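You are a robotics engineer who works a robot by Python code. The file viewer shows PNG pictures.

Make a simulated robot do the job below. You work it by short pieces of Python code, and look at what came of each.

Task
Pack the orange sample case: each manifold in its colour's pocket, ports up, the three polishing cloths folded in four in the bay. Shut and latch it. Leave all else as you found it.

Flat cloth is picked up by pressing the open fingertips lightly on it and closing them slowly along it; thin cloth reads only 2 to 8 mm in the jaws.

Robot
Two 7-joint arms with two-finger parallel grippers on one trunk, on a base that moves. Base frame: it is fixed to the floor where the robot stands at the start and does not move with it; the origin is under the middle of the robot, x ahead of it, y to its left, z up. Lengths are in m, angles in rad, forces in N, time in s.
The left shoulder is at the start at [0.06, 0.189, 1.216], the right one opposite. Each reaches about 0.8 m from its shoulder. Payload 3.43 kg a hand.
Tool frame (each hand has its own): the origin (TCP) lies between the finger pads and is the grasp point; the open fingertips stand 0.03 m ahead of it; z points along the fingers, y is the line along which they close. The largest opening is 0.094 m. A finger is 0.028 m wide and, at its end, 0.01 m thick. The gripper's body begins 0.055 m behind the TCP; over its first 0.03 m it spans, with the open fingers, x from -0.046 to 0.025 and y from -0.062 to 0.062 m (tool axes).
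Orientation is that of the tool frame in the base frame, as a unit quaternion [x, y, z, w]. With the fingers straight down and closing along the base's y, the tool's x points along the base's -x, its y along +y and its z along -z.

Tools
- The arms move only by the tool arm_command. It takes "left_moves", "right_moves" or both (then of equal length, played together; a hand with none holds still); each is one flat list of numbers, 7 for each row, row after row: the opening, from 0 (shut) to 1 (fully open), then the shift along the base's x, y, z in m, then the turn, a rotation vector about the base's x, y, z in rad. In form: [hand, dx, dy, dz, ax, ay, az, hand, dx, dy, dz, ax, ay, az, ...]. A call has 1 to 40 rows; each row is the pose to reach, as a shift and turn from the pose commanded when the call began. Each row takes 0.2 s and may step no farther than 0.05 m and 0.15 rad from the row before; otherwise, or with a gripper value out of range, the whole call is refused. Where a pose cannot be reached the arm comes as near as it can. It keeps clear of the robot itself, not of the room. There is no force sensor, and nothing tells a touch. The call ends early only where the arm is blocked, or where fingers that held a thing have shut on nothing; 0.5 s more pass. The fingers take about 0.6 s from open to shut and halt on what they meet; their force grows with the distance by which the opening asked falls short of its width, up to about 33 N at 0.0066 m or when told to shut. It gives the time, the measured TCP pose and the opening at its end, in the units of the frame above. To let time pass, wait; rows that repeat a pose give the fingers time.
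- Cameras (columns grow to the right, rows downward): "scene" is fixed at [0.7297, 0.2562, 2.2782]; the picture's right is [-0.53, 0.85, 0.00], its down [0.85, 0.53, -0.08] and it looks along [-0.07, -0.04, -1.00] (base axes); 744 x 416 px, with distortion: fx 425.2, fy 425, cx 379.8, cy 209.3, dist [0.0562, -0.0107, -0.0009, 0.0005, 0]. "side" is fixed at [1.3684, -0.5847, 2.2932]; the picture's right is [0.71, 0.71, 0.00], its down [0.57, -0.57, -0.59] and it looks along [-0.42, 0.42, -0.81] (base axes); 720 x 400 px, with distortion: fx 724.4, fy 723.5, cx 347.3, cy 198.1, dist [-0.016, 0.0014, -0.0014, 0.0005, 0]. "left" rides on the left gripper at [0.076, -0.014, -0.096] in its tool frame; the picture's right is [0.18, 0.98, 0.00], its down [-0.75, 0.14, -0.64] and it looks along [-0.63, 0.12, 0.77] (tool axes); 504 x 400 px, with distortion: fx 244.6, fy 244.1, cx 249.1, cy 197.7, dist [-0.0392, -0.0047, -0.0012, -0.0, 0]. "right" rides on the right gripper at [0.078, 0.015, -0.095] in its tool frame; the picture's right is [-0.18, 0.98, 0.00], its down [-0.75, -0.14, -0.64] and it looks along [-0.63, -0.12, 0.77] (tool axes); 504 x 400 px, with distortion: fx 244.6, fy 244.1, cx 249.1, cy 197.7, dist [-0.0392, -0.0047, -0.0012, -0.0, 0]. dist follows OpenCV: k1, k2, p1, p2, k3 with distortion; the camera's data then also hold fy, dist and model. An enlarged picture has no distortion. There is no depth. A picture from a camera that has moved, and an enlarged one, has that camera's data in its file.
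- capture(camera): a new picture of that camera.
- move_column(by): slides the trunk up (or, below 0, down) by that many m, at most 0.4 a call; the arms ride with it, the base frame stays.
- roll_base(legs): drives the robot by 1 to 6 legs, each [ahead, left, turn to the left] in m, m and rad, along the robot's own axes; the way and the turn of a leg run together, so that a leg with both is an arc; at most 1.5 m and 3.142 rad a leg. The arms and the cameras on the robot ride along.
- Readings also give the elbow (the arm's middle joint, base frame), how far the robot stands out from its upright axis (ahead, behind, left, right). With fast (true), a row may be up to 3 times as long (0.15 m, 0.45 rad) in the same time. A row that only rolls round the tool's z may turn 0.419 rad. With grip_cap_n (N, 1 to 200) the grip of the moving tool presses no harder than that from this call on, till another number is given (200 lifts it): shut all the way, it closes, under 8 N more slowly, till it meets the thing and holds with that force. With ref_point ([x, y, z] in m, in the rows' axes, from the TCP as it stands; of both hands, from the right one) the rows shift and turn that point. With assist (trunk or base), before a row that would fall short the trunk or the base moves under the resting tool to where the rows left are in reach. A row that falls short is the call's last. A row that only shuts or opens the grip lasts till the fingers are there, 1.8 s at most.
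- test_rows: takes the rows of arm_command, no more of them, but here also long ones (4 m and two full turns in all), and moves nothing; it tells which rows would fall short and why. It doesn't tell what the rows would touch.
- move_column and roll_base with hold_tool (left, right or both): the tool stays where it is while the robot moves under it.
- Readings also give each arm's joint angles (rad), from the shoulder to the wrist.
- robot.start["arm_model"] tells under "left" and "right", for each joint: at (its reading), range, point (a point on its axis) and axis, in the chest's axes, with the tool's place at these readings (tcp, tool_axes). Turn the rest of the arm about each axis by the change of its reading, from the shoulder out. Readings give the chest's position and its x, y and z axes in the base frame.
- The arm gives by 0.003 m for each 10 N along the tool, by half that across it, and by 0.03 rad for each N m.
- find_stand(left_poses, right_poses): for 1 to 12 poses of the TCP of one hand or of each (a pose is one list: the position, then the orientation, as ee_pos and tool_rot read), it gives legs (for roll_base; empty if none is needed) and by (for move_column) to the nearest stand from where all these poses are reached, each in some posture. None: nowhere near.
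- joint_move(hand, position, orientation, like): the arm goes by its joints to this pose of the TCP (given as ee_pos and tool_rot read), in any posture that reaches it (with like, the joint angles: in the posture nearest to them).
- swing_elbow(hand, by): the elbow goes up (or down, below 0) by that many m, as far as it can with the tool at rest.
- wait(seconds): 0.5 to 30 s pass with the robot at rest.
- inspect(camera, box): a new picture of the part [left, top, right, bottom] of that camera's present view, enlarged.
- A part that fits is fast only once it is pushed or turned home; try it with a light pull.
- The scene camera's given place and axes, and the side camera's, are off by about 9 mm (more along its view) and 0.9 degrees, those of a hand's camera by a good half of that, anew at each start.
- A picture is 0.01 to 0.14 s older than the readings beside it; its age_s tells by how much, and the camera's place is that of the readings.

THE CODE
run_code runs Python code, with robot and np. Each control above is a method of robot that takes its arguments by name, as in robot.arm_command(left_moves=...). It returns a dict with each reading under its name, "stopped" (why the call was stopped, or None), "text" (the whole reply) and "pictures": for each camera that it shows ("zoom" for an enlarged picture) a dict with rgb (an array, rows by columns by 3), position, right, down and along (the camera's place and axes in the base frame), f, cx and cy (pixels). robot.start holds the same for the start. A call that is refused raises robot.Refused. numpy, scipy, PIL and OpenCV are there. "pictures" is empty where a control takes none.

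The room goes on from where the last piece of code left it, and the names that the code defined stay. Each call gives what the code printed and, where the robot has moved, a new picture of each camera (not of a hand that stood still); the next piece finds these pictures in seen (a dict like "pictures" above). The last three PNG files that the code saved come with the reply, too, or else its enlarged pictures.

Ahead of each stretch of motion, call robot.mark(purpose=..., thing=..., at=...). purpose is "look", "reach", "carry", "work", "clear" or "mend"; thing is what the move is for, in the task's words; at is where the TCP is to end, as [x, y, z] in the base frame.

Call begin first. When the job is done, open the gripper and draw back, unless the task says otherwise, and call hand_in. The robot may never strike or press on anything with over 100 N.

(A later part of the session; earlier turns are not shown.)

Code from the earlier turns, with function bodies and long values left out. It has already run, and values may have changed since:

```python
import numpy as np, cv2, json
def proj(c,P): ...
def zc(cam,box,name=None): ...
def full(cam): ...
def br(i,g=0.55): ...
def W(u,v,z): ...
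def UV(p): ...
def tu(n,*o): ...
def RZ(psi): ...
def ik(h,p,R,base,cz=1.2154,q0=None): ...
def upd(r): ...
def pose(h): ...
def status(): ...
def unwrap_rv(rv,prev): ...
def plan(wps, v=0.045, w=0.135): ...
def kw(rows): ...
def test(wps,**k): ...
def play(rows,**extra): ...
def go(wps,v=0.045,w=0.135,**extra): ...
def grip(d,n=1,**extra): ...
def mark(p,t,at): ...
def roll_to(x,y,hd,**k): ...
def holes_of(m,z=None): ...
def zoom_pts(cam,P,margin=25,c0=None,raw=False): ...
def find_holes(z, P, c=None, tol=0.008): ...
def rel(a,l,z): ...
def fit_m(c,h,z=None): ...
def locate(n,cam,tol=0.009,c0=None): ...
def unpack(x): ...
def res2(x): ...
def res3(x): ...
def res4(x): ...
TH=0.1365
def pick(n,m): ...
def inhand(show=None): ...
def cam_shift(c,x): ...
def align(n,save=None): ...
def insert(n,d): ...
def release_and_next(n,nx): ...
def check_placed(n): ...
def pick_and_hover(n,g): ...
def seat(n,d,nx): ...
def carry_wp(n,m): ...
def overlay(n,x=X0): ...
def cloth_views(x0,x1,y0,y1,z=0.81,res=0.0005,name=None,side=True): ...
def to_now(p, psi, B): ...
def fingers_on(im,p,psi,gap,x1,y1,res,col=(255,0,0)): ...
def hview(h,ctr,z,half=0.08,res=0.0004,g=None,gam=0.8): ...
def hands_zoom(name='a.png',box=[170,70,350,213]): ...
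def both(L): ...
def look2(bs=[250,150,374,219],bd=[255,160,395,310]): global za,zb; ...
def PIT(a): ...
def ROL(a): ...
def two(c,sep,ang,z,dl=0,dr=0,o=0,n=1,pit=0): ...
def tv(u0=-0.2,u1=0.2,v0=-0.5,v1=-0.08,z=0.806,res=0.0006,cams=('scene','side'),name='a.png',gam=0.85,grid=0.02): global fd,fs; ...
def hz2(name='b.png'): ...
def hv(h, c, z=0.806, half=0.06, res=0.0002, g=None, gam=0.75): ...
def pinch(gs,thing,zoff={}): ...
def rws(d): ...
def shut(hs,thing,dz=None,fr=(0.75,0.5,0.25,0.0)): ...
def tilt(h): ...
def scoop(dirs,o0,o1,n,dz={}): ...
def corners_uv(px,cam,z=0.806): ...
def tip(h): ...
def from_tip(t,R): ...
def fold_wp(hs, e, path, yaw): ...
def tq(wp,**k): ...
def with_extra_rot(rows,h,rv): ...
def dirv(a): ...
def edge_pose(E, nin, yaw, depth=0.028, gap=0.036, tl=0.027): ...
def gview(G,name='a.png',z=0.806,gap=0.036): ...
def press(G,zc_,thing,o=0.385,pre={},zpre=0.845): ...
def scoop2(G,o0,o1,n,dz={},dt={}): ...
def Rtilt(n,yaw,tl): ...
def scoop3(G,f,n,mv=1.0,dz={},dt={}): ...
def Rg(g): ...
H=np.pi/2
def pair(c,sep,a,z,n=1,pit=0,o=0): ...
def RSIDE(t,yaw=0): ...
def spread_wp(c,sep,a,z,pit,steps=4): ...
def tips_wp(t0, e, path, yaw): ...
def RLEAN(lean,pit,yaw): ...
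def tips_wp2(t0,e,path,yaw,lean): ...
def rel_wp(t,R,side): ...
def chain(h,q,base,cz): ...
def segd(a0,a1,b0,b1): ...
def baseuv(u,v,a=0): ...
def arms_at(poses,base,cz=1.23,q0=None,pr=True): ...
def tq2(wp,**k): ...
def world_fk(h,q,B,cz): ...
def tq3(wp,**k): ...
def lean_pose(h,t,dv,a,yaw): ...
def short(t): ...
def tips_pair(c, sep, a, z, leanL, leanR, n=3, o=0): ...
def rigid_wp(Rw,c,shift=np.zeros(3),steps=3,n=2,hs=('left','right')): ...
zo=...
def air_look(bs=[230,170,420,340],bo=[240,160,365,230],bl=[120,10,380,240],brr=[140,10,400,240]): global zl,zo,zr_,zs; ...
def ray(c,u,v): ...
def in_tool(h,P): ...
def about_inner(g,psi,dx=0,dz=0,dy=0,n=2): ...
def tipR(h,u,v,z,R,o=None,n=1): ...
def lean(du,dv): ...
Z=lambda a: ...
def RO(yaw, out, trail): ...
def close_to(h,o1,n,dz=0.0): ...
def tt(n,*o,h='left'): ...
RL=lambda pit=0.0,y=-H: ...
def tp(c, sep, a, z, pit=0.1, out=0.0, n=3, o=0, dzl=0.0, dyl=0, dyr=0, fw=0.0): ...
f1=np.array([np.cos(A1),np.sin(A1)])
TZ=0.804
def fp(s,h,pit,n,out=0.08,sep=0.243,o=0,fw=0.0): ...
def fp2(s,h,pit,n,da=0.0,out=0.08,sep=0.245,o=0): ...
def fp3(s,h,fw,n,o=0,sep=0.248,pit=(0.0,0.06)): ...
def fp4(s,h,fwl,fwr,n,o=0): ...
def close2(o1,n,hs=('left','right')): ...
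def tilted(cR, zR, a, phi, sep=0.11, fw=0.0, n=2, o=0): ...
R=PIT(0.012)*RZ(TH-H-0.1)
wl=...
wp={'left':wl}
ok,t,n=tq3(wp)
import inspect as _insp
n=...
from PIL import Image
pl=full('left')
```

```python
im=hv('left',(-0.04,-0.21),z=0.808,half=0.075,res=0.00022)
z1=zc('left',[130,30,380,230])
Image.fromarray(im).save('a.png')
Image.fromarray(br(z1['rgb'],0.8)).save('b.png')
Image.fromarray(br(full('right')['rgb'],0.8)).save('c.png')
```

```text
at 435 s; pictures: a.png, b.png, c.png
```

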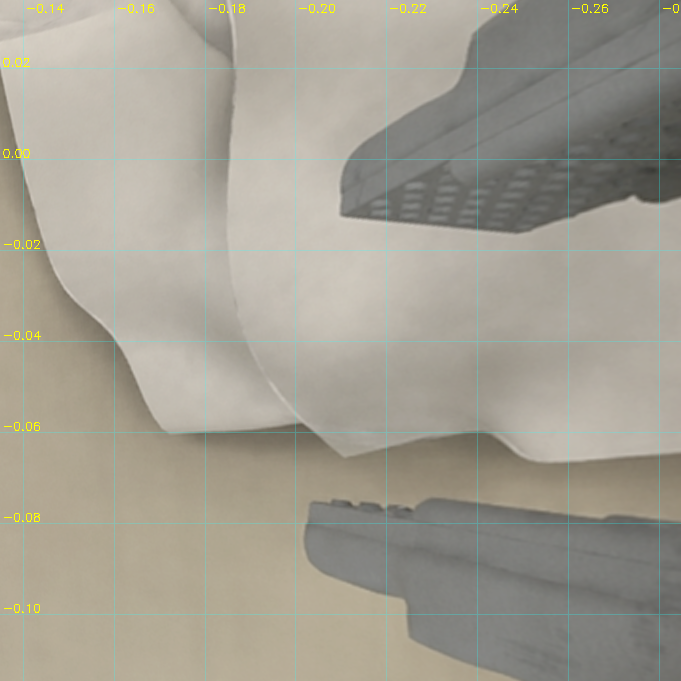

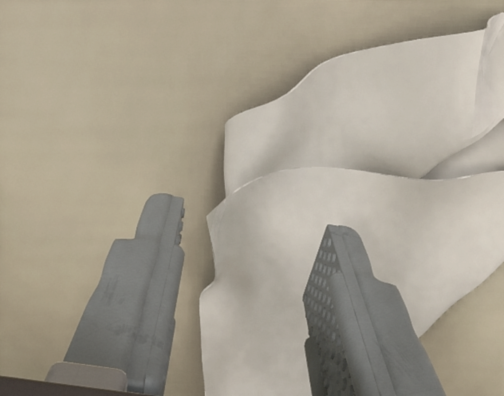

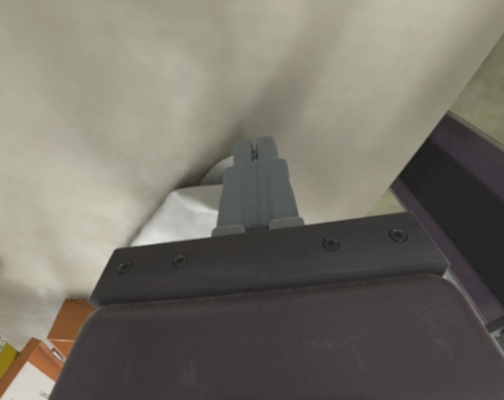

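```python
cs=full('side'); P=proj(cs,W(-0.04,-0.21,0.81)); print(P)
x,y=np.ravel(P)[:2]
zs=zc('side',[int(x-45),int(y-30),int(x+45),int(y+20)]); Image.fromarray(br(zs['rgb'],0.8)).save('a.png')
zl=zc('left',[200,100,320,196]); Image.fromarray(br(zl['rgb'],0.8)).save('b.png')
print(zs['rgb'].shape, zl['rgb'].shape)
```

```text
[[327.5594 244.261 ]]
(399, 720, 3) (396, 504, 3)
at 435 s; pictures: a.png, b.png
```

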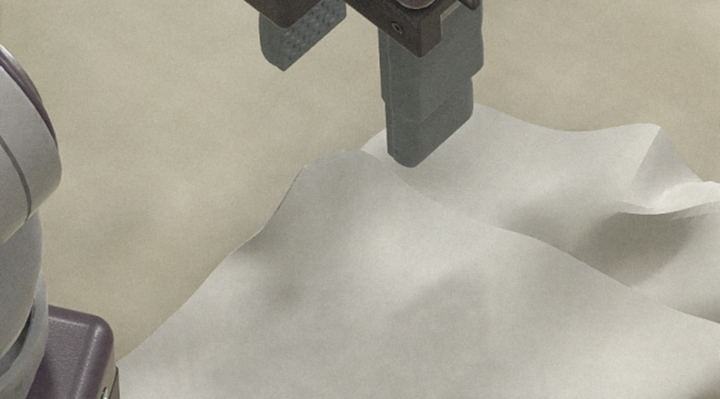

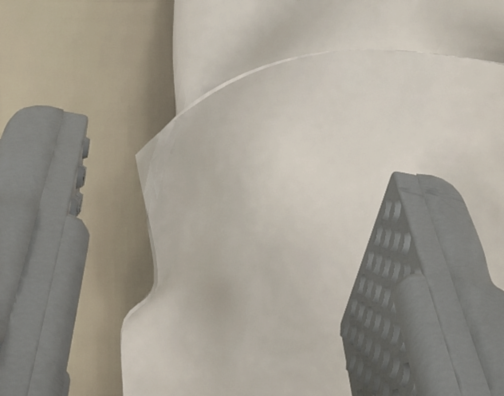

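```python
tu('corner',(zs,303,166),(zl,136,156))
tu('dent',(zs,263,229),(zl,154,292))
tu('bump',(zs,240,245),(zl,124,322))
zl2=zc('left',[130,30,380,230])
tu('under corner',(zs,477,104),(zl2,226,121))
```

```text
corner [-0.0661 -0.2051  0.821 ] [0.0012, 0.0012]
dent [-0.0604 -0.2325  0.825 ] [0.0006, 0.0006]
bump [-0.0646 -0.2408  0.8234] [0.0011, 0.0011]
under corner [-0.0494 -0.1609  0.8227] [0.0123, 0.0123]
at 435 s; pictures: 1263_zoom.png
```

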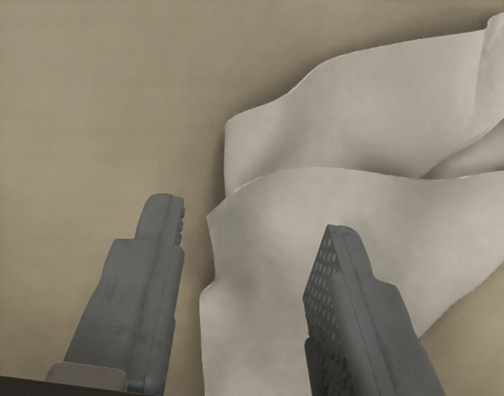

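```python
Rg=PIT(0.01)*RZ(TH-H)
cu,cv=-0.030,-0.211
wp={'left':[(W(cu,cv,0.868),Rg,0.44),(W(cu,cv,0.845),Rg,0.44),(W(cu,cv,0.836),Rg,0.44,2)]}
print(tq3(wp))
mark('reach','white polishing cloth',W(cu,cv,0.836))
r=go(wp); print(pose('left')[0], tilt('left'))
zl=zc('left',[170,70,350,213]); Image.fromarray(br(zl['rgb'],0.8)).save('a.png')
```

```text
(True, 'every row is in reach', 4)
[0.6706 0.0504 0.8363] [0.0102 0.0036]
at 436 s; pictures: scene, left, side, a.png
```

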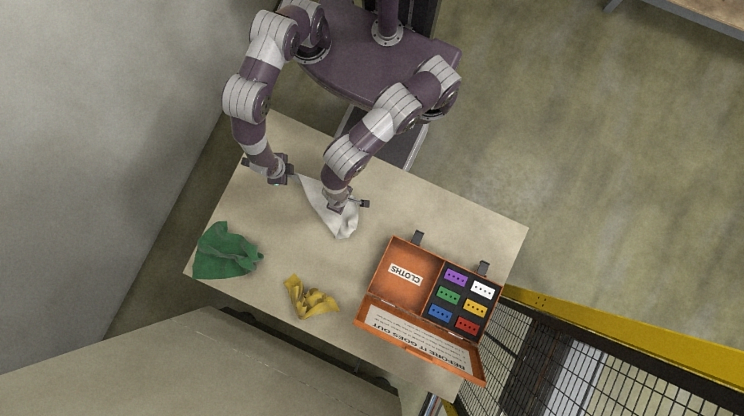

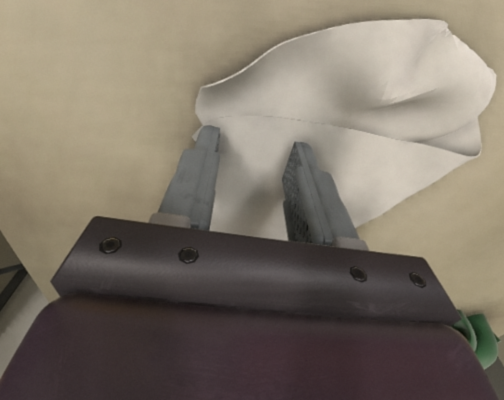

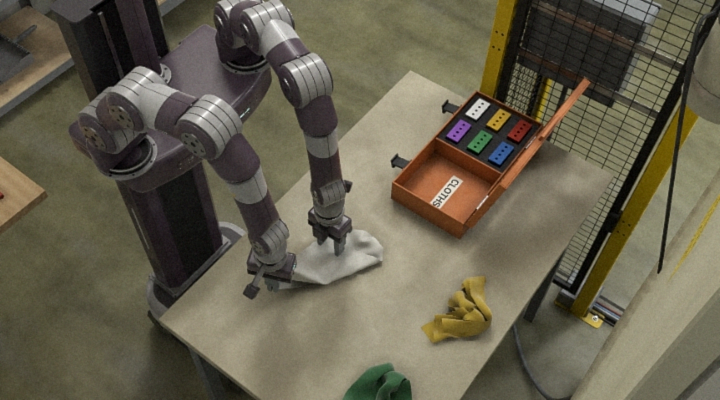

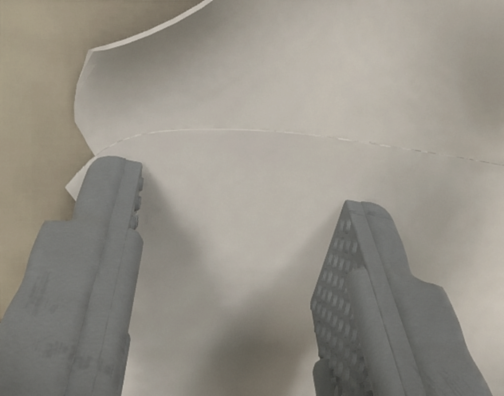

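```python
mark('work','white polishing cloth',W(cu,cv,0.835))
rows=[[0.44,0,0,-0.0015,0,0,0]]+[[0.44*(1-k/6),0,0,-0.0015,0,0,0] for k in range(1,4)]
r=play({'left':np.array(rows)}); print(r['left_finger_gap'],r['left_ee_pos'])
zl=zc('left',[170,70,350,213]); Image.fromarray(br(zl['rgb'],0.8)).save('a.png')
```

```text
0.0189 [0.6712, 0.0503, 0.8361]
at 438 s; pictures: scene, left, side, a.png
```

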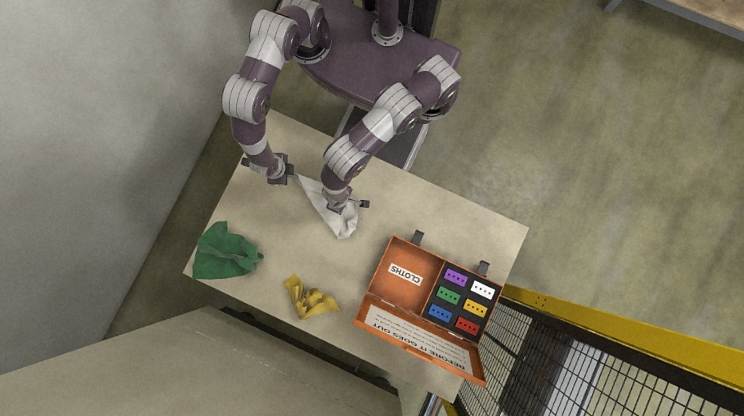

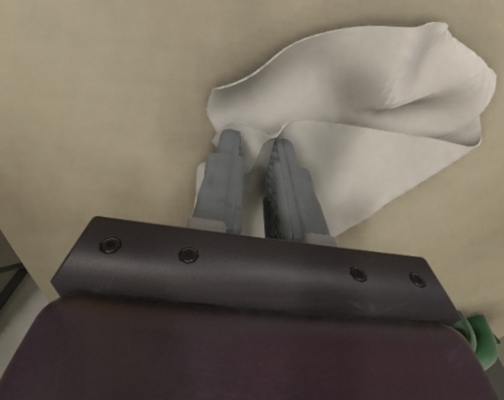

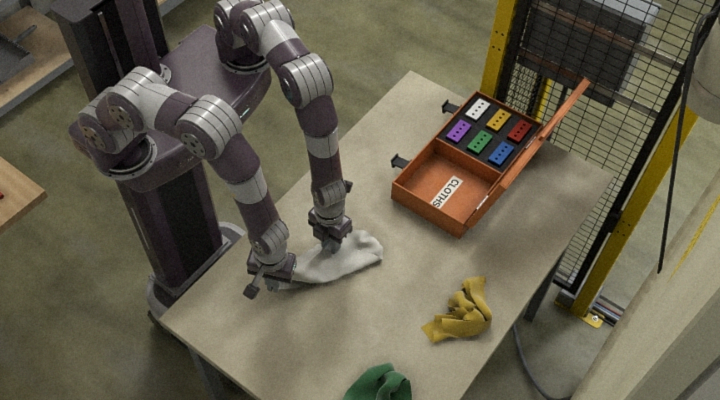

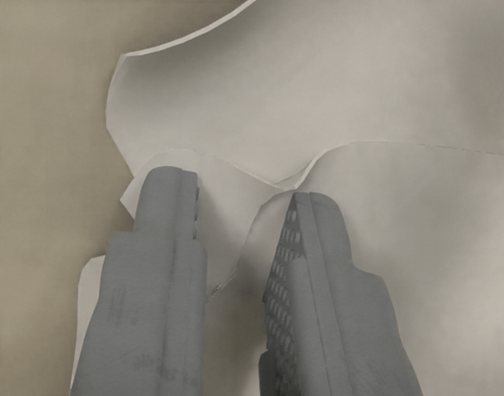

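```python
r=close_to('left',0.0,3,dz=-0.0005)
zl=zc('left',[170,70,350,213]); Image.fromarray(br(zl['rgb'],0.8)).save('a.png')
```

```text
left gap 0.0018 z 0.8363 None
at 439 s; pictures: scene, left, side, a.png
```

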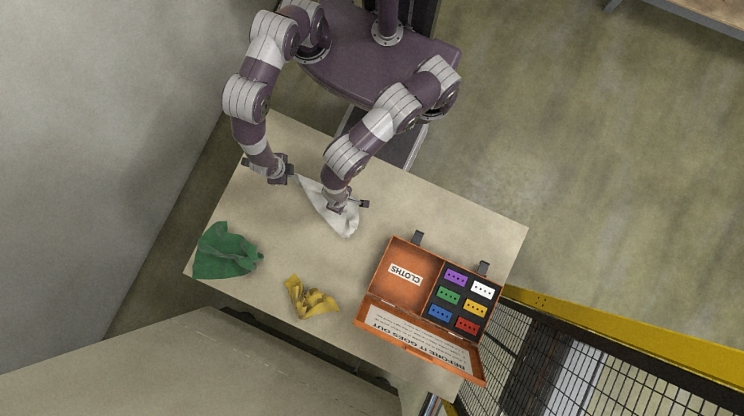

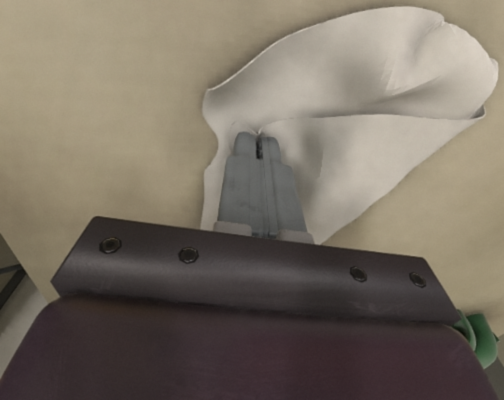

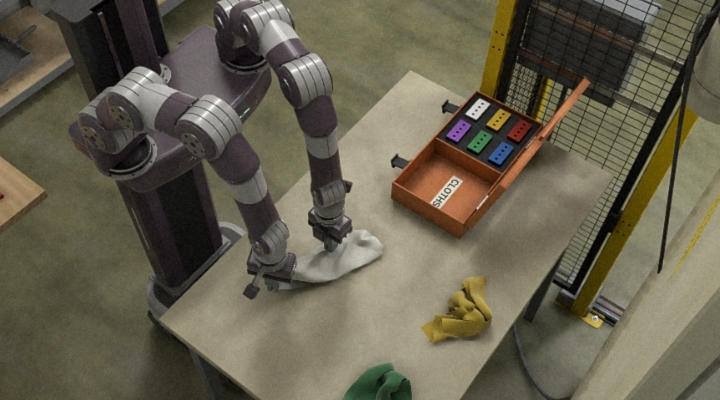

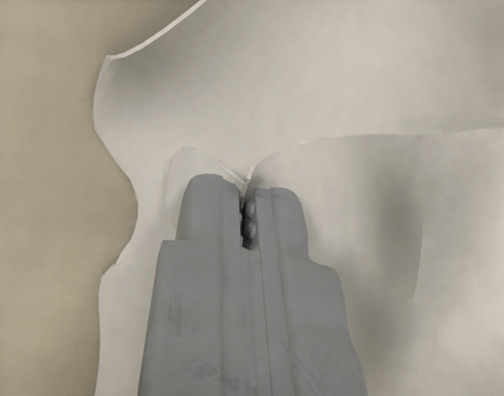

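```python
L=[tp((-0.03,-0.305),0.20,0.12,0.90,(0.03,0.1),out=0.02,n=3,dyr=0.3,dzl=-0.01),
   tp((-0.018,-0.29),0.215,0.42,1.0,(0.06,0.16),out=0.05,n=3,dyr=0.1,dzl=-0.01)]
wp=both(L); print(tq3(wp))
L2=L+[tp((0,-0.27),0.232,0.72,1.10,(0.1,0.22),out=0.08,n=4,dzl=-0.01)]
wp=both(L2); ok,t,n=tq3(wp); print(ok,t,n)
if ok:
    mark('carry','white polishing cloth',wp['left'][-1][0]); r=go(wp); status(); air_look()
```

```text
(True, 'every row is in reach', 7)
True every row is in reach 10
left [0.6188 0.0705 1.1169] uv [-0.0786 -0.1837  1.1169] rot [ 0.0716 -0.0143 -0.7198] gap 0.0019 q [-0.401, 0.169, 0.291, 2.042, -0.119, 0.62, -0.36]
right [ 0.7872 -0.079   1.1293] uv [ 0.0679 -0.3548  1.1293] rot [-0.3506 -0.0961  2.4098] gap 0.0022 q [-0.264, 0.386, 0.279, 1.656, -0.239, 0.581, -1.845]
t 442.5 base [0.2689, -0.0555, 0.137] chest [0.2707, -0.0538, 1.2352] stopped None
at 443 s; pictures: scene, right, left, side, a.png, b.png
```

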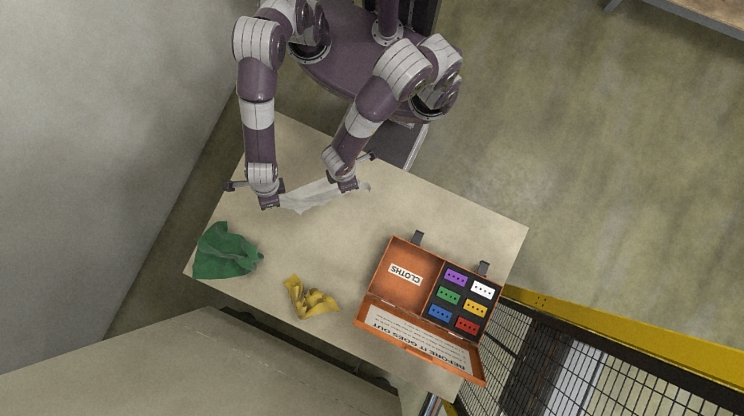

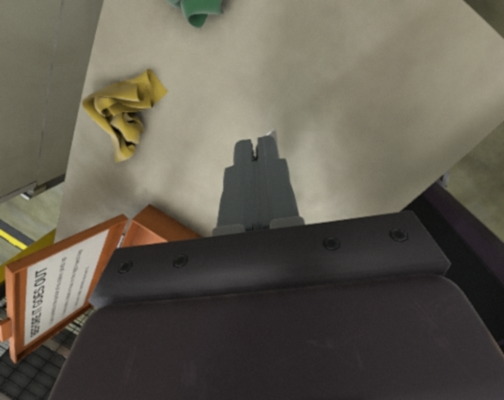

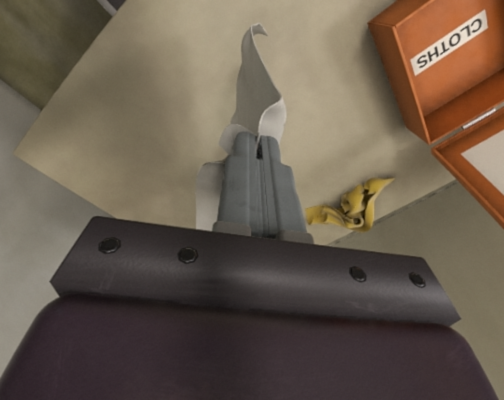

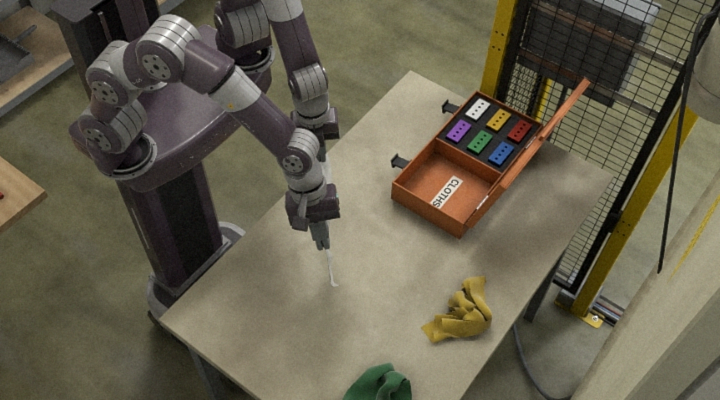

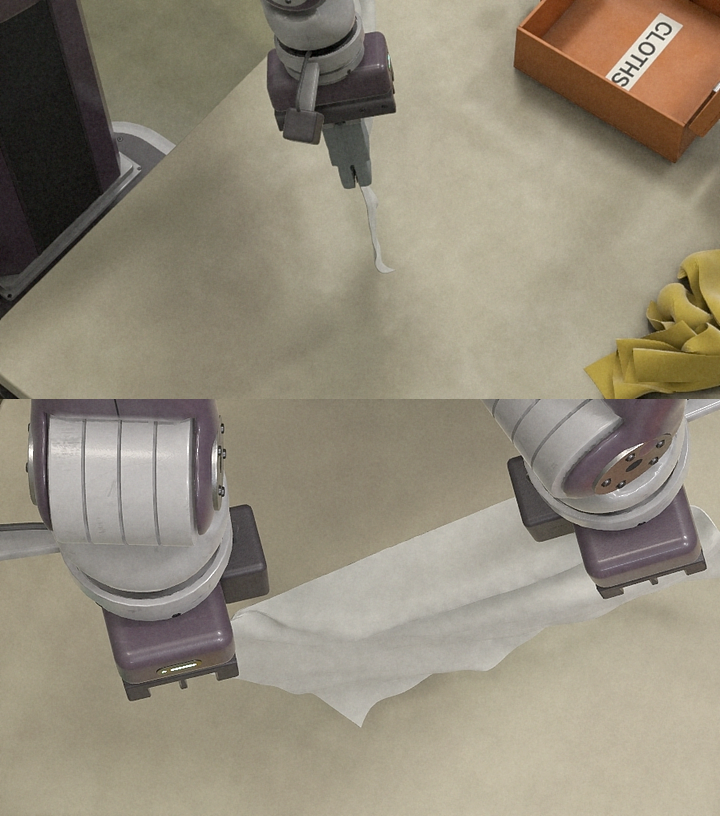

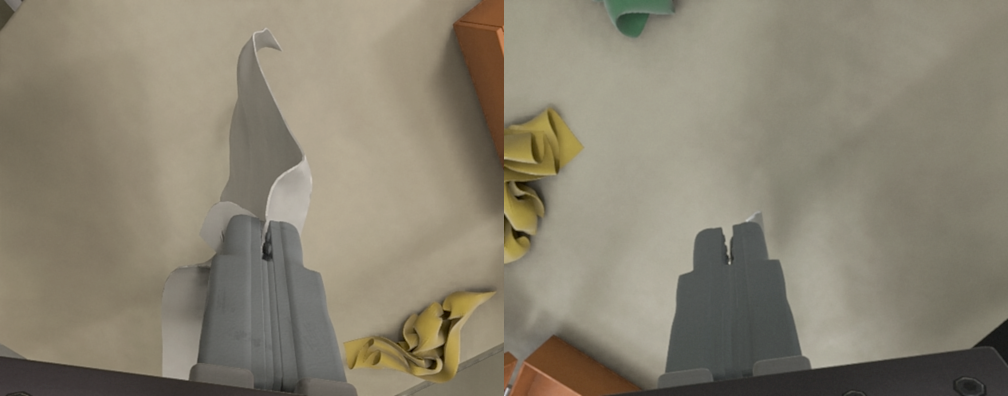

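```python
BR=tu('bottom right',(zs,392,270),(zo,361,727-zs['rgb'].shape[0]))
zo2=zc('scene',[320,165,390,215]); Image.fromarray(br(zo2['rgb'],0.8)).save('a.png')
zl2=zc('left',[215,10,300,90]); Image.fromarray(br(zl2['rgb'],0.8)).save('b.png')
print(UV(tip('left')),UV(tip('right')))
```

```text
bottom right [ 0.0714 -0.3081  0.8663] [0.0004, 0.0004]
[-0.0773 -0.1821  1.087 ] [ 0.076  -0.3566  1.1005]
at 444 s; pictures: a.png, b.png
```

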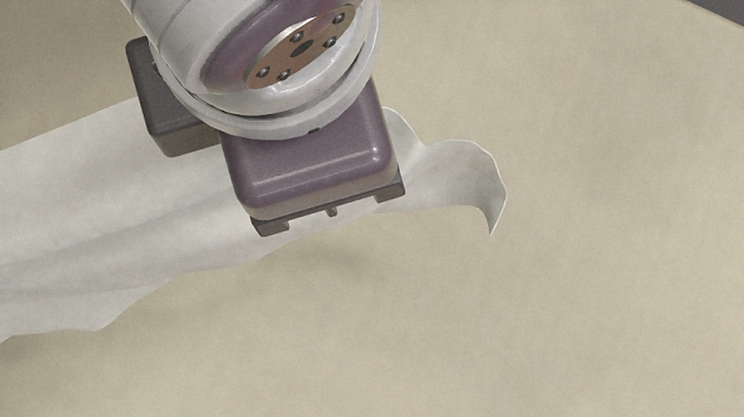

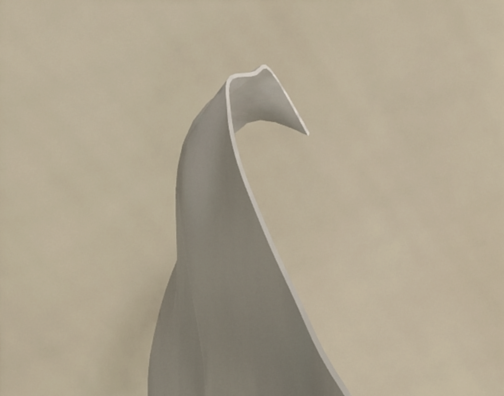

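```python
BL=tu('bottom left',(zo2,490,236),(zl2,308,134))
e1=np.array([-np.sin(0.72),np.cos(0.72)]); c0=np.array([0,-0.27])
for n,p in (('BL',BL),('BR',BR),('tl',UV(tip('left'))),('tr',UV(tip('right')))): print(n,round((p[:2]-c0)@e1,3),round((p[:2]-c0)@f1,3),round(p[2],3))
```

```text
bottom left [-0.0889 -0.129   0.8981] [0.0005, 0.0005]
BL 0.165 0.026 0.898
BR -0.076 0.029 0.866
tl 0.117 -0.0 1.087
tr -0.115 -0.0 1.1
at 444 s; pictures: none, as the robot has not moved
```

```python
L=[tp((0,-0.275),0.228,0.72,1.085,(0.1,0.22),out=0.08,n=3,dzl=-0.04)]
wp=both(L); ok,t,n=tq3(wp); print(ok,t,n)
if ok:
    mark('work','white polishing cloth',wp['left'][-1][0]); r=go(wp); status(); air_look(bo=[250,155,385,230])
```

```text
True every row is in reach 3
left [0.6218 0.0632 1.0754] uv [-0.0767 -0.1914  1.0754] rot [ 0.0796 -0.0184 -0.7045] gap 0.0019 q [-0.428, 0.253, 0.358, 2.019, -0.166, 0.492, -0.271]
right [ 0.787  -0.0833  1.1133] uv [ 0.0671 -0.359   1.1133] rot [-0.3503 -0.096   2.4079] gap 0.0022 q [-0.255, 0.401, 0.302, 1.665, -0.253, 0.534, -1.834]
t 445.5 base [0.2689, -0.0555, 0.137] chest [0.2709, -0.054, 1.2352] stopped None
at 446 s; pictures: scene, right, left, side, a.png, b.png
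```

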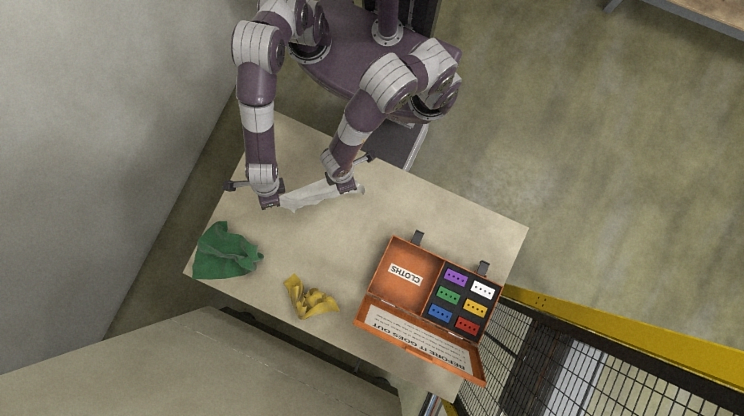

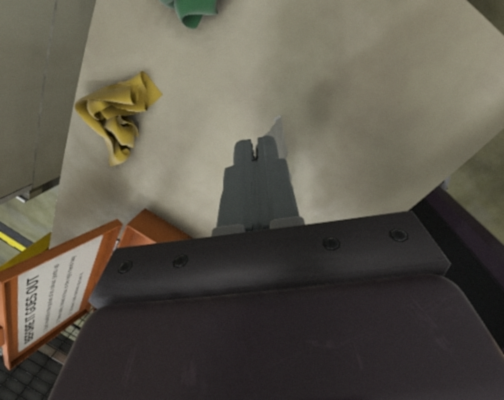

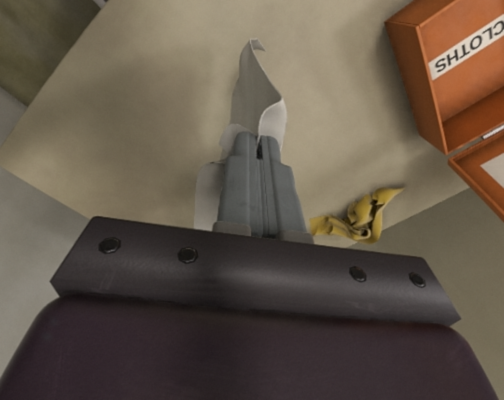

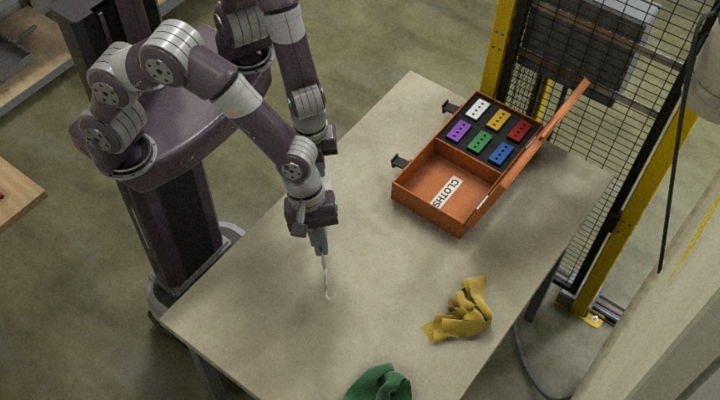

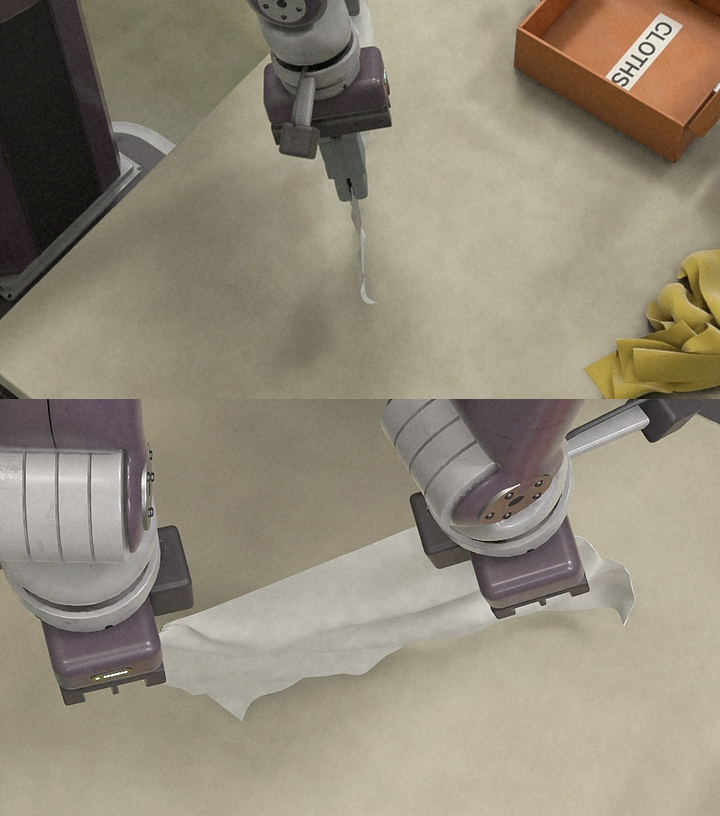

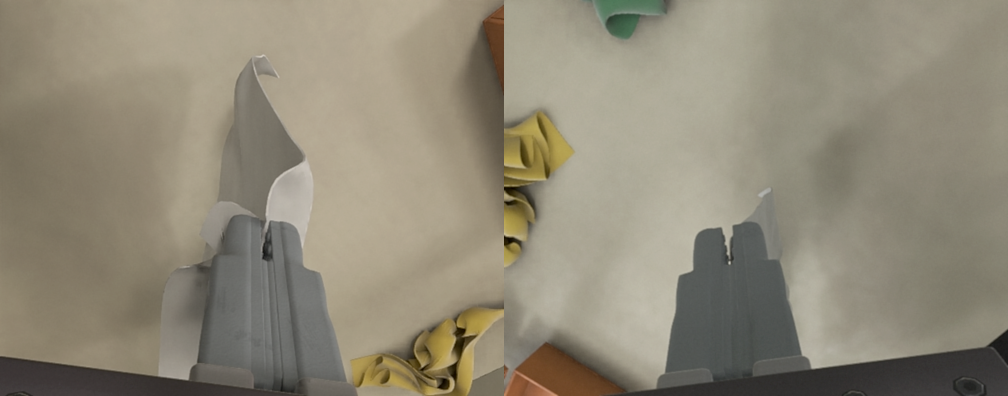

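```python
BR=tu('bottom right',(zs,376,302),(zo,243,720-399))
BL=tu('bottom left',(zo,624,627-399),(zl,278,78))
c0=np.array([0,-0.275])
for n,p in (('BL',BL),('BR',BR),('tl',UV(tip('left'))),('tr',UV(tip('right')))): print(n,round((p[:2]-c0)@e1,3),round((p[:2]-c0)@f1,3),round(p[2],3))
zr2=zc('right',[210,90,320,200]); Image.fromarray(br(zr2['rgb'],0.7)).save('a.png')
```

```text
bottom right [ 0.074  -0.3361  0.8459] [0.0009, 0.0009]
bottom left [-0.0762 -0.147   0.8544] [0.0, 0.0]
BL 0.146 0.027 0.854
BR -0.095 0.015 0.846
tl 0.114 -0.0 1.045
tr -0.114 -0.0 1.084
at 446 s; pictures: a.png
```

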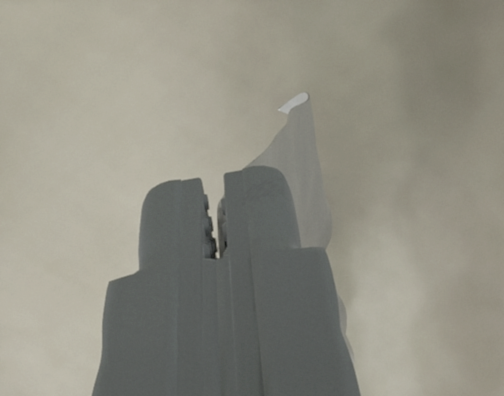

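```python
def lp(C,a,sR,hR,sL,hL,fwR,fwL,n,eR=-0.134,eL=0.094,out=0.06,o=(0,0)):
    f=np.array([np.cos(a),np.sin(a)]); e=np.array([-f[1],f[0]]); res=[]
    for s,h,fw,ee,sg,oo in ((sL,hL,fwL,eL,1,o[0]),(sR,hR,fwR,eR,-1,o[1])):
        t=np.array(C)+s*f+ee*e; R=lean(*(fw*f+sg*out*e))*RZ(TH+a-sg*H); res.append((from_tip(W(t[0],t[1],TZ+h),R),R,oo,n))
    return tuple(res)
def laypath(C,a):
    return [lp(C,a,0.125,0.265,0.125,0.225,0.5,0.25,4),
            lp(C,a,0.10,0.222,0.10,0.182,0.42,0.2,2),
            lp(C,a,0.02,0.15,0.02,0.11,0.25,0.08,3),
            lp(C,a,-0.06,0.07,-0.045,0.045,0.05,0.0,3),
            lp(C,a,-0.105,0.02,-0.07,0.008,-0.05,0.0,2,out=0.0)]
for db in (0,0.04,0.07):
  for C in ((0.05,-0.30),(0.06,-0.315)):
    Cc=np.array(C)+[db,0]; wp=both(laypath(Cc,0.72)); ok,t,n=tq3(wp); print(db,C,ok,n,short(t) if not ok else '')
    f=f1;e=e1; pl_=Cc-0.118*f+0.118*e; print('  left scoop dist',np.linalg.norm(pl_-np.array([-0.385,-0.071])).round(3))
```

```text
0 (0.05, -0.3) True 17 
  left scoop dist 0.346
0 (0.06, -0.315) True 17 
  left scoop dist 0.363
0.04 (0.05, -0.3) True 18 
  left scoop dist 0.378
0.04 (0.06, -0.315) True 19 
  left scoop dist 0.395
0.07 (0.05, -0.3) False 20 right hand would fall short: row 10 (row 10: joint 6 at its end (1 is at the shoulder); short by 0.005 m and 0.0 rad
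  left scoop dist 0.403
0.07 (0.06, -0.315) False 20 right hand would fall short: row 8, 9, 10, 11, 12 (row 8: joint 6 at its end (1 is at the shoulder); short by 0.008 m and 0.0 rad
  left scoop dist 0.419
at 446 s; pictures: scene, side
```

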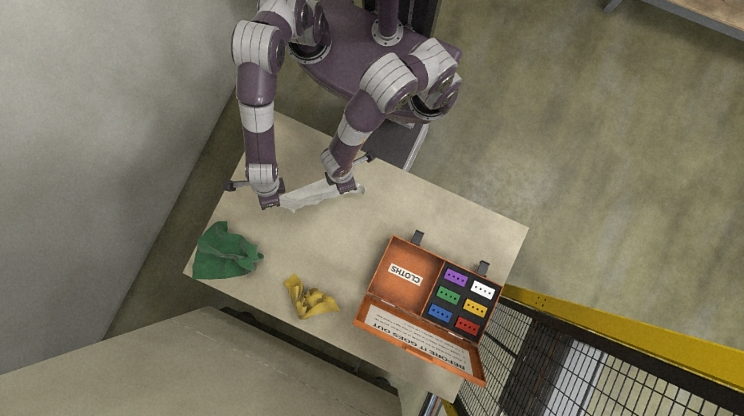

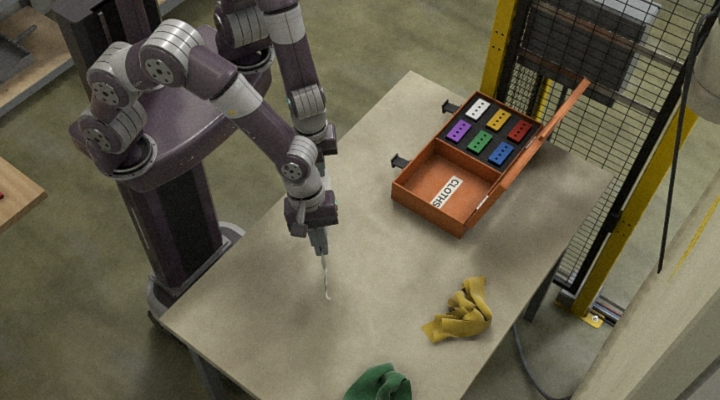

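```python
CL=np.array([0.062,-0.318])
L=laypath(CL,0.72); L[0]=lp(CL,0.72,0.12,0.27,0.12,0.23,0.5,0.25,6)
wp=both(L[:4]); ok,t,n=tq3(wp); print(ok,t,n)
if ok:
    mark('work','white polishing cloth',wp['left'][-1][0]); r=go(wp); status(); tv(-0.16,0.3,-0.54,-0.1,res=0.00065)
```

```text
True every row is in reach 15
left [ 0.6778 -0.0177  0.8787] uv [-0.0322 -0.2792  0.8787] rot [ 0.0245  0.0633 -0.7173] gap 0.0019 q [-0.55, 0.96, 0.394, 1.438, -0.058, 0.412, -0.251]
right [ 0.8365 -0.1763  0.9038] uv [ 0.1035 -0.4579  0.9038] rot [-0.0932 -0.0388  2.4199] gap 0.0022 q [0.016, 1.002, 0.346, 1.244, -0.014, 0.469, -2.288]
t 449.6 base [0.2689, -0.0555, 0.137] chest [0.272, -0.0546, 1.2353] stopped None
at 450 s; pictures: scene, right, left, side, a.png
```

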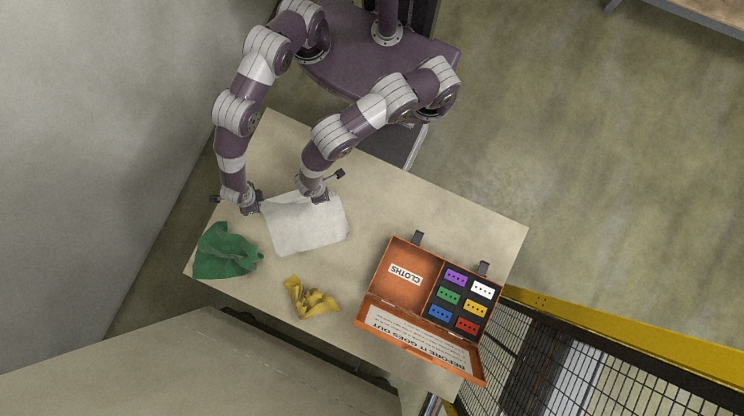

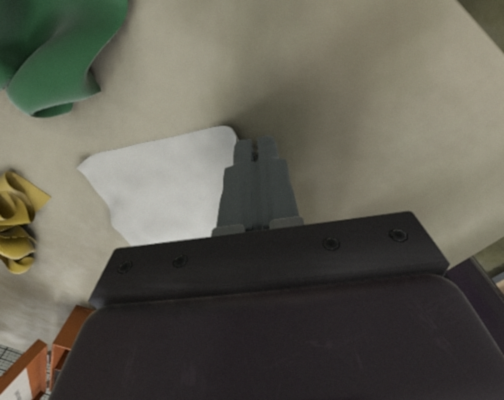

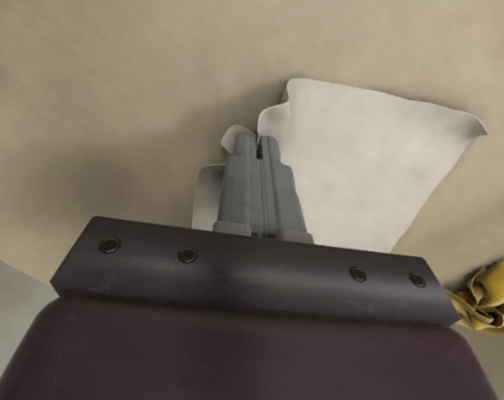

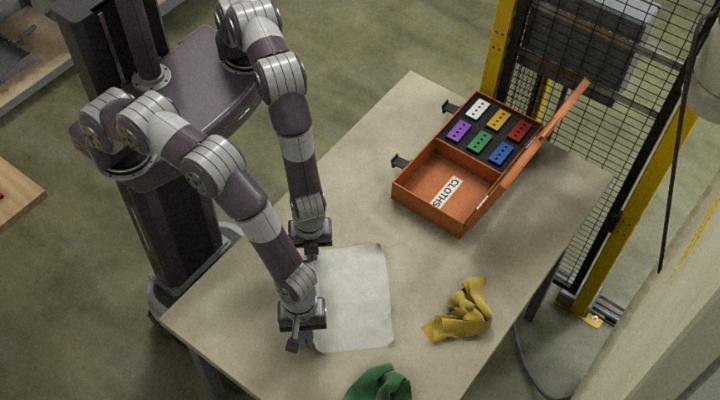

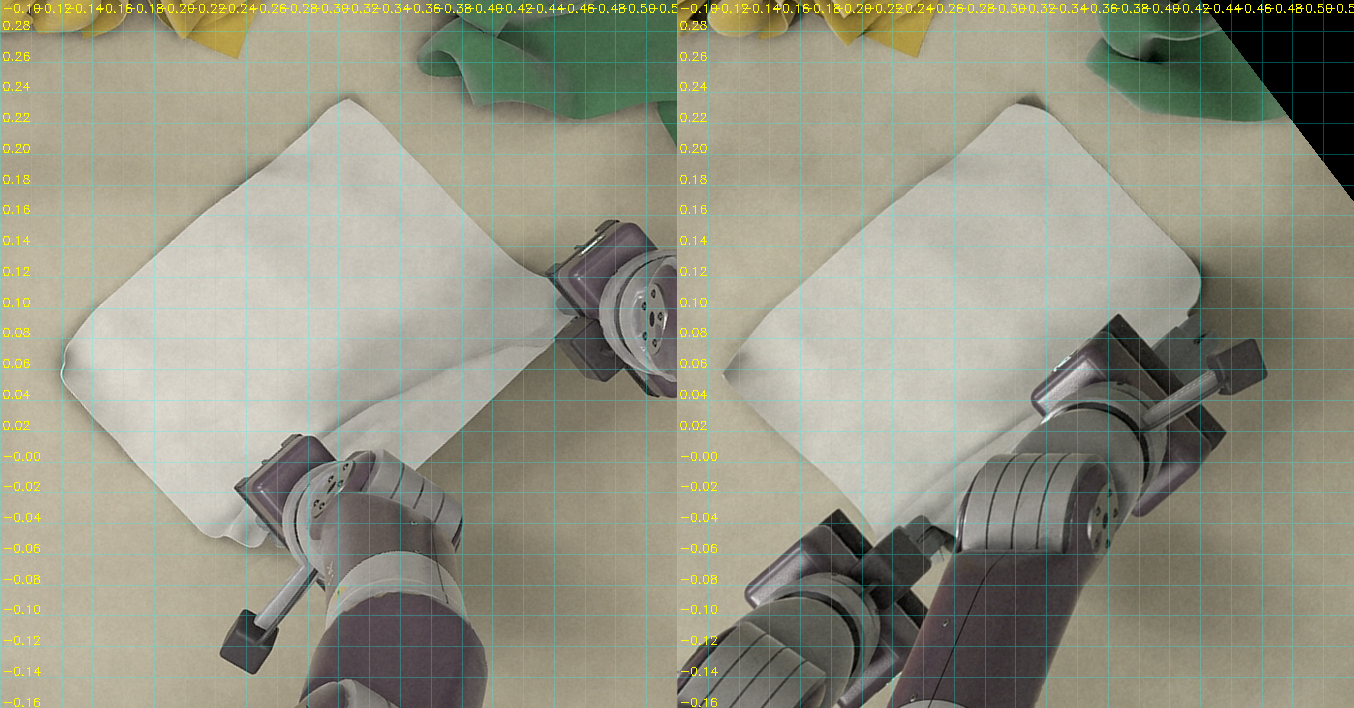

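```python
L=[lp(CL,0.72,-0.095,0.04,-0.078,0.018,0.0,0.0,2,eR=-0.127,eL=0.102,out=0.02),
   lp(CL,0.72,-0.112,0.022,-0.09,0.004,-0.03,0.0,2,eR=-0.124,eL=0.106,out=0.0),
   lp(CL,0.72,-0.112,0.022,-0.11,0.002,-0.03,0.0,3,eR=-0.124,eL=0.106,out=0.0,o=(0.44,0)),
   lp(CL,0.72,-0.112,0.022,-0.122,0.03,-0.03,0.0,2,eR=-0.124,eL=0.112,out=0.0,o=(0.44,0))]
wp=both(L); ok,t,n=tq3(wp); print(ok,t,n)
if ok:
    mark('work','white polishing cloth',wp['left'][-1][0]); r=go(wp); status(); tv(-0.16,0.3,-0.54,-0.1,res=0.00065)
    Image.fromarray(hv('left',(-0.085,-0.30),half=0.07)).save('b.png')
```

```text
True every row is in reach 9
left [ 0.611  -0.0623  0.8642] uv [-0.1044 -0.3142  0.8642] rot [ 0.     -0.002  -0.7175] gap 0.0409 q [-0.721, 0.887, 0.504, 1.574, -0.002, 0.175, -0.133]
right [ 0.797  -0.2085  0.8563] uv [ 0.0599 -0.4844  0.8563] rot [0.013  0.0337 2.4283] gap 0.0022 q [0.072, 1.075, 0.387, 1.246, -0.047, 0.45, -2.321]
t 451.7 base [0.2689, -0.0555, 0.137] chest [0.271, -0.0549, 1.2354] stopped None
at 452 s; pictures: scene, right, left, side, a.png, b.png
```

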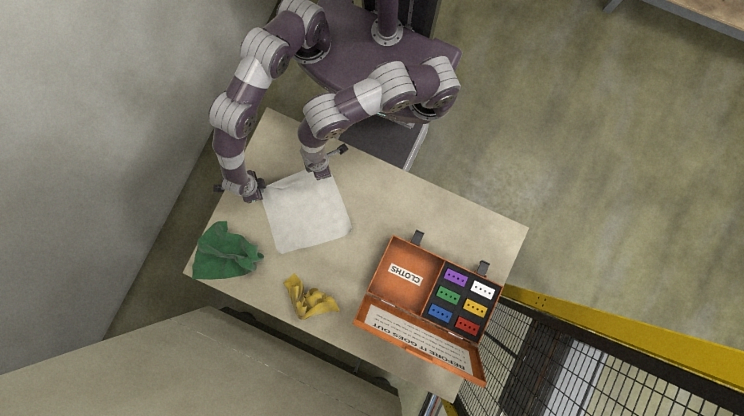

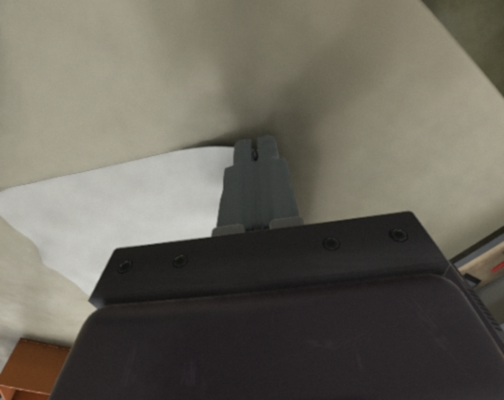

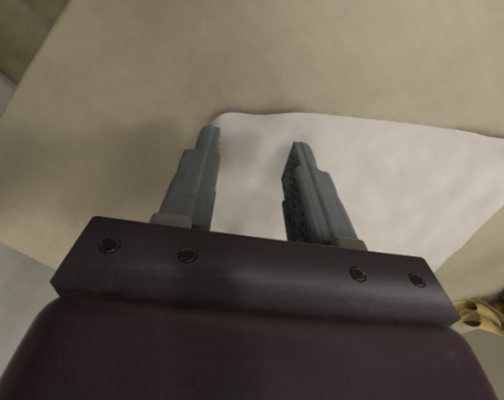

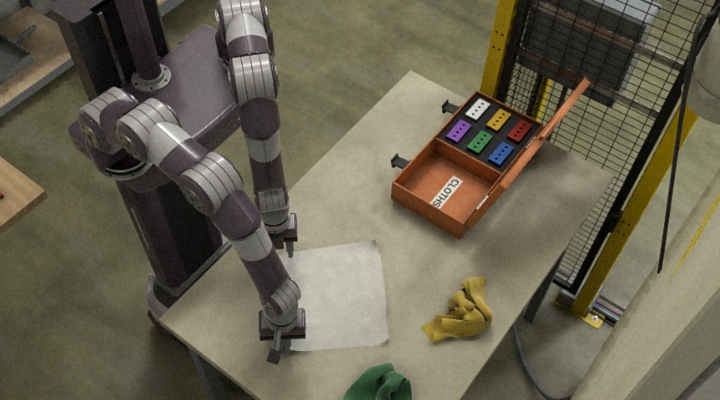

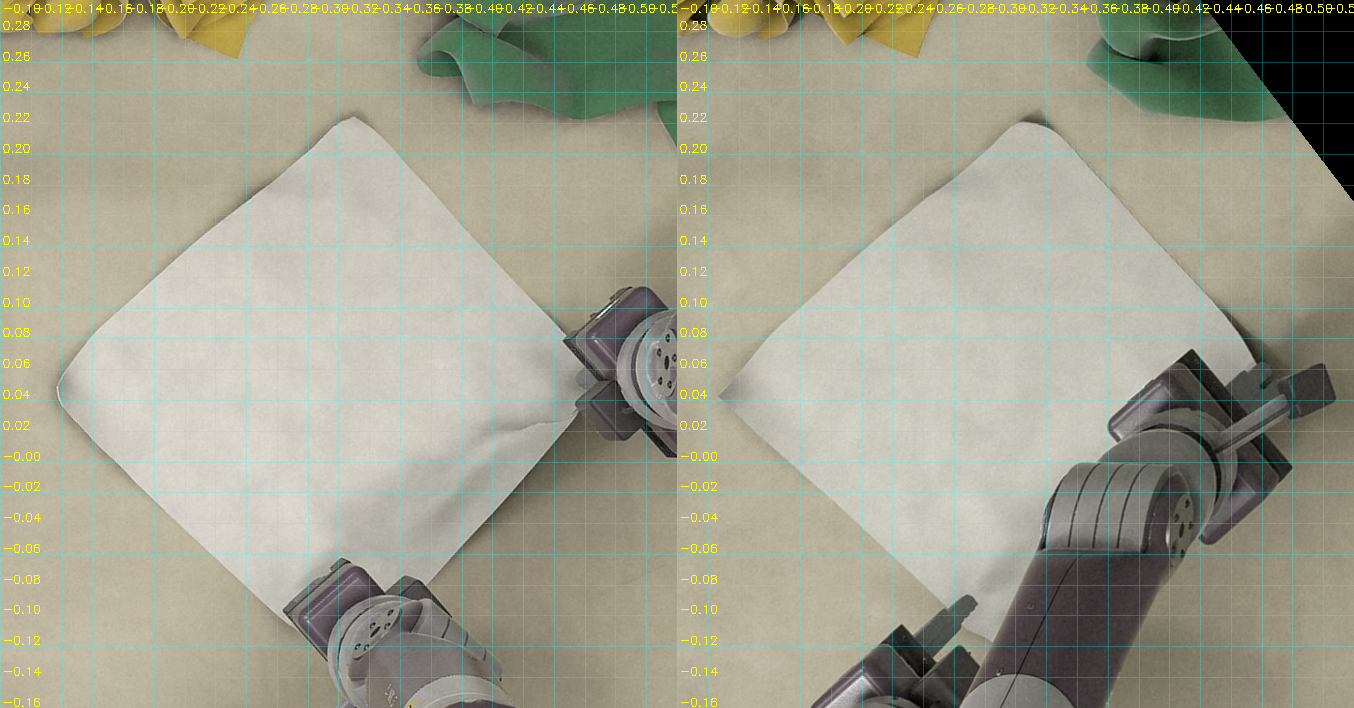

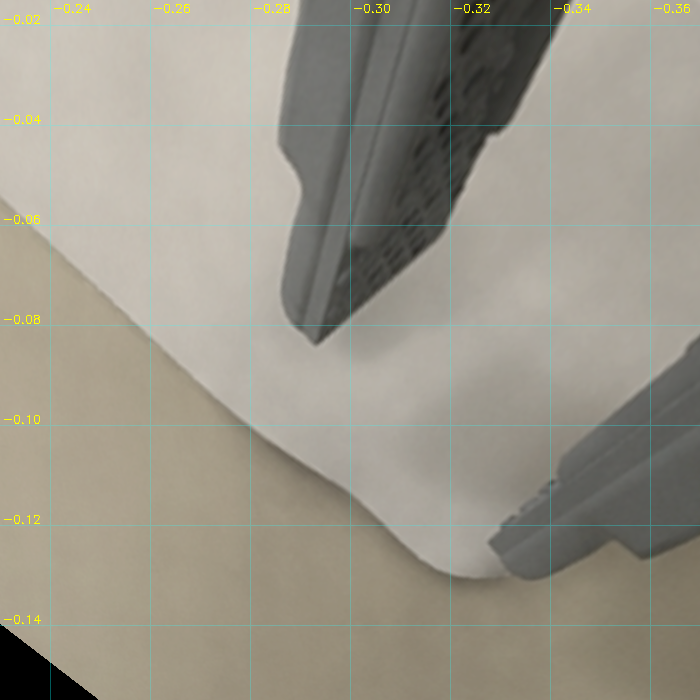

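```python
tv(-0.17,-0.01,-0.44,-0.26,res=0.00035,cams=('scene','side','left'),name='a.png',gam=0.8)
zl=zc('left',[150,80,350,240]); Image.fromarray(br(zl['rgb'],0.7)).save('b.png')
```

```text
at 452 s; pictures: a.png, b.png
```

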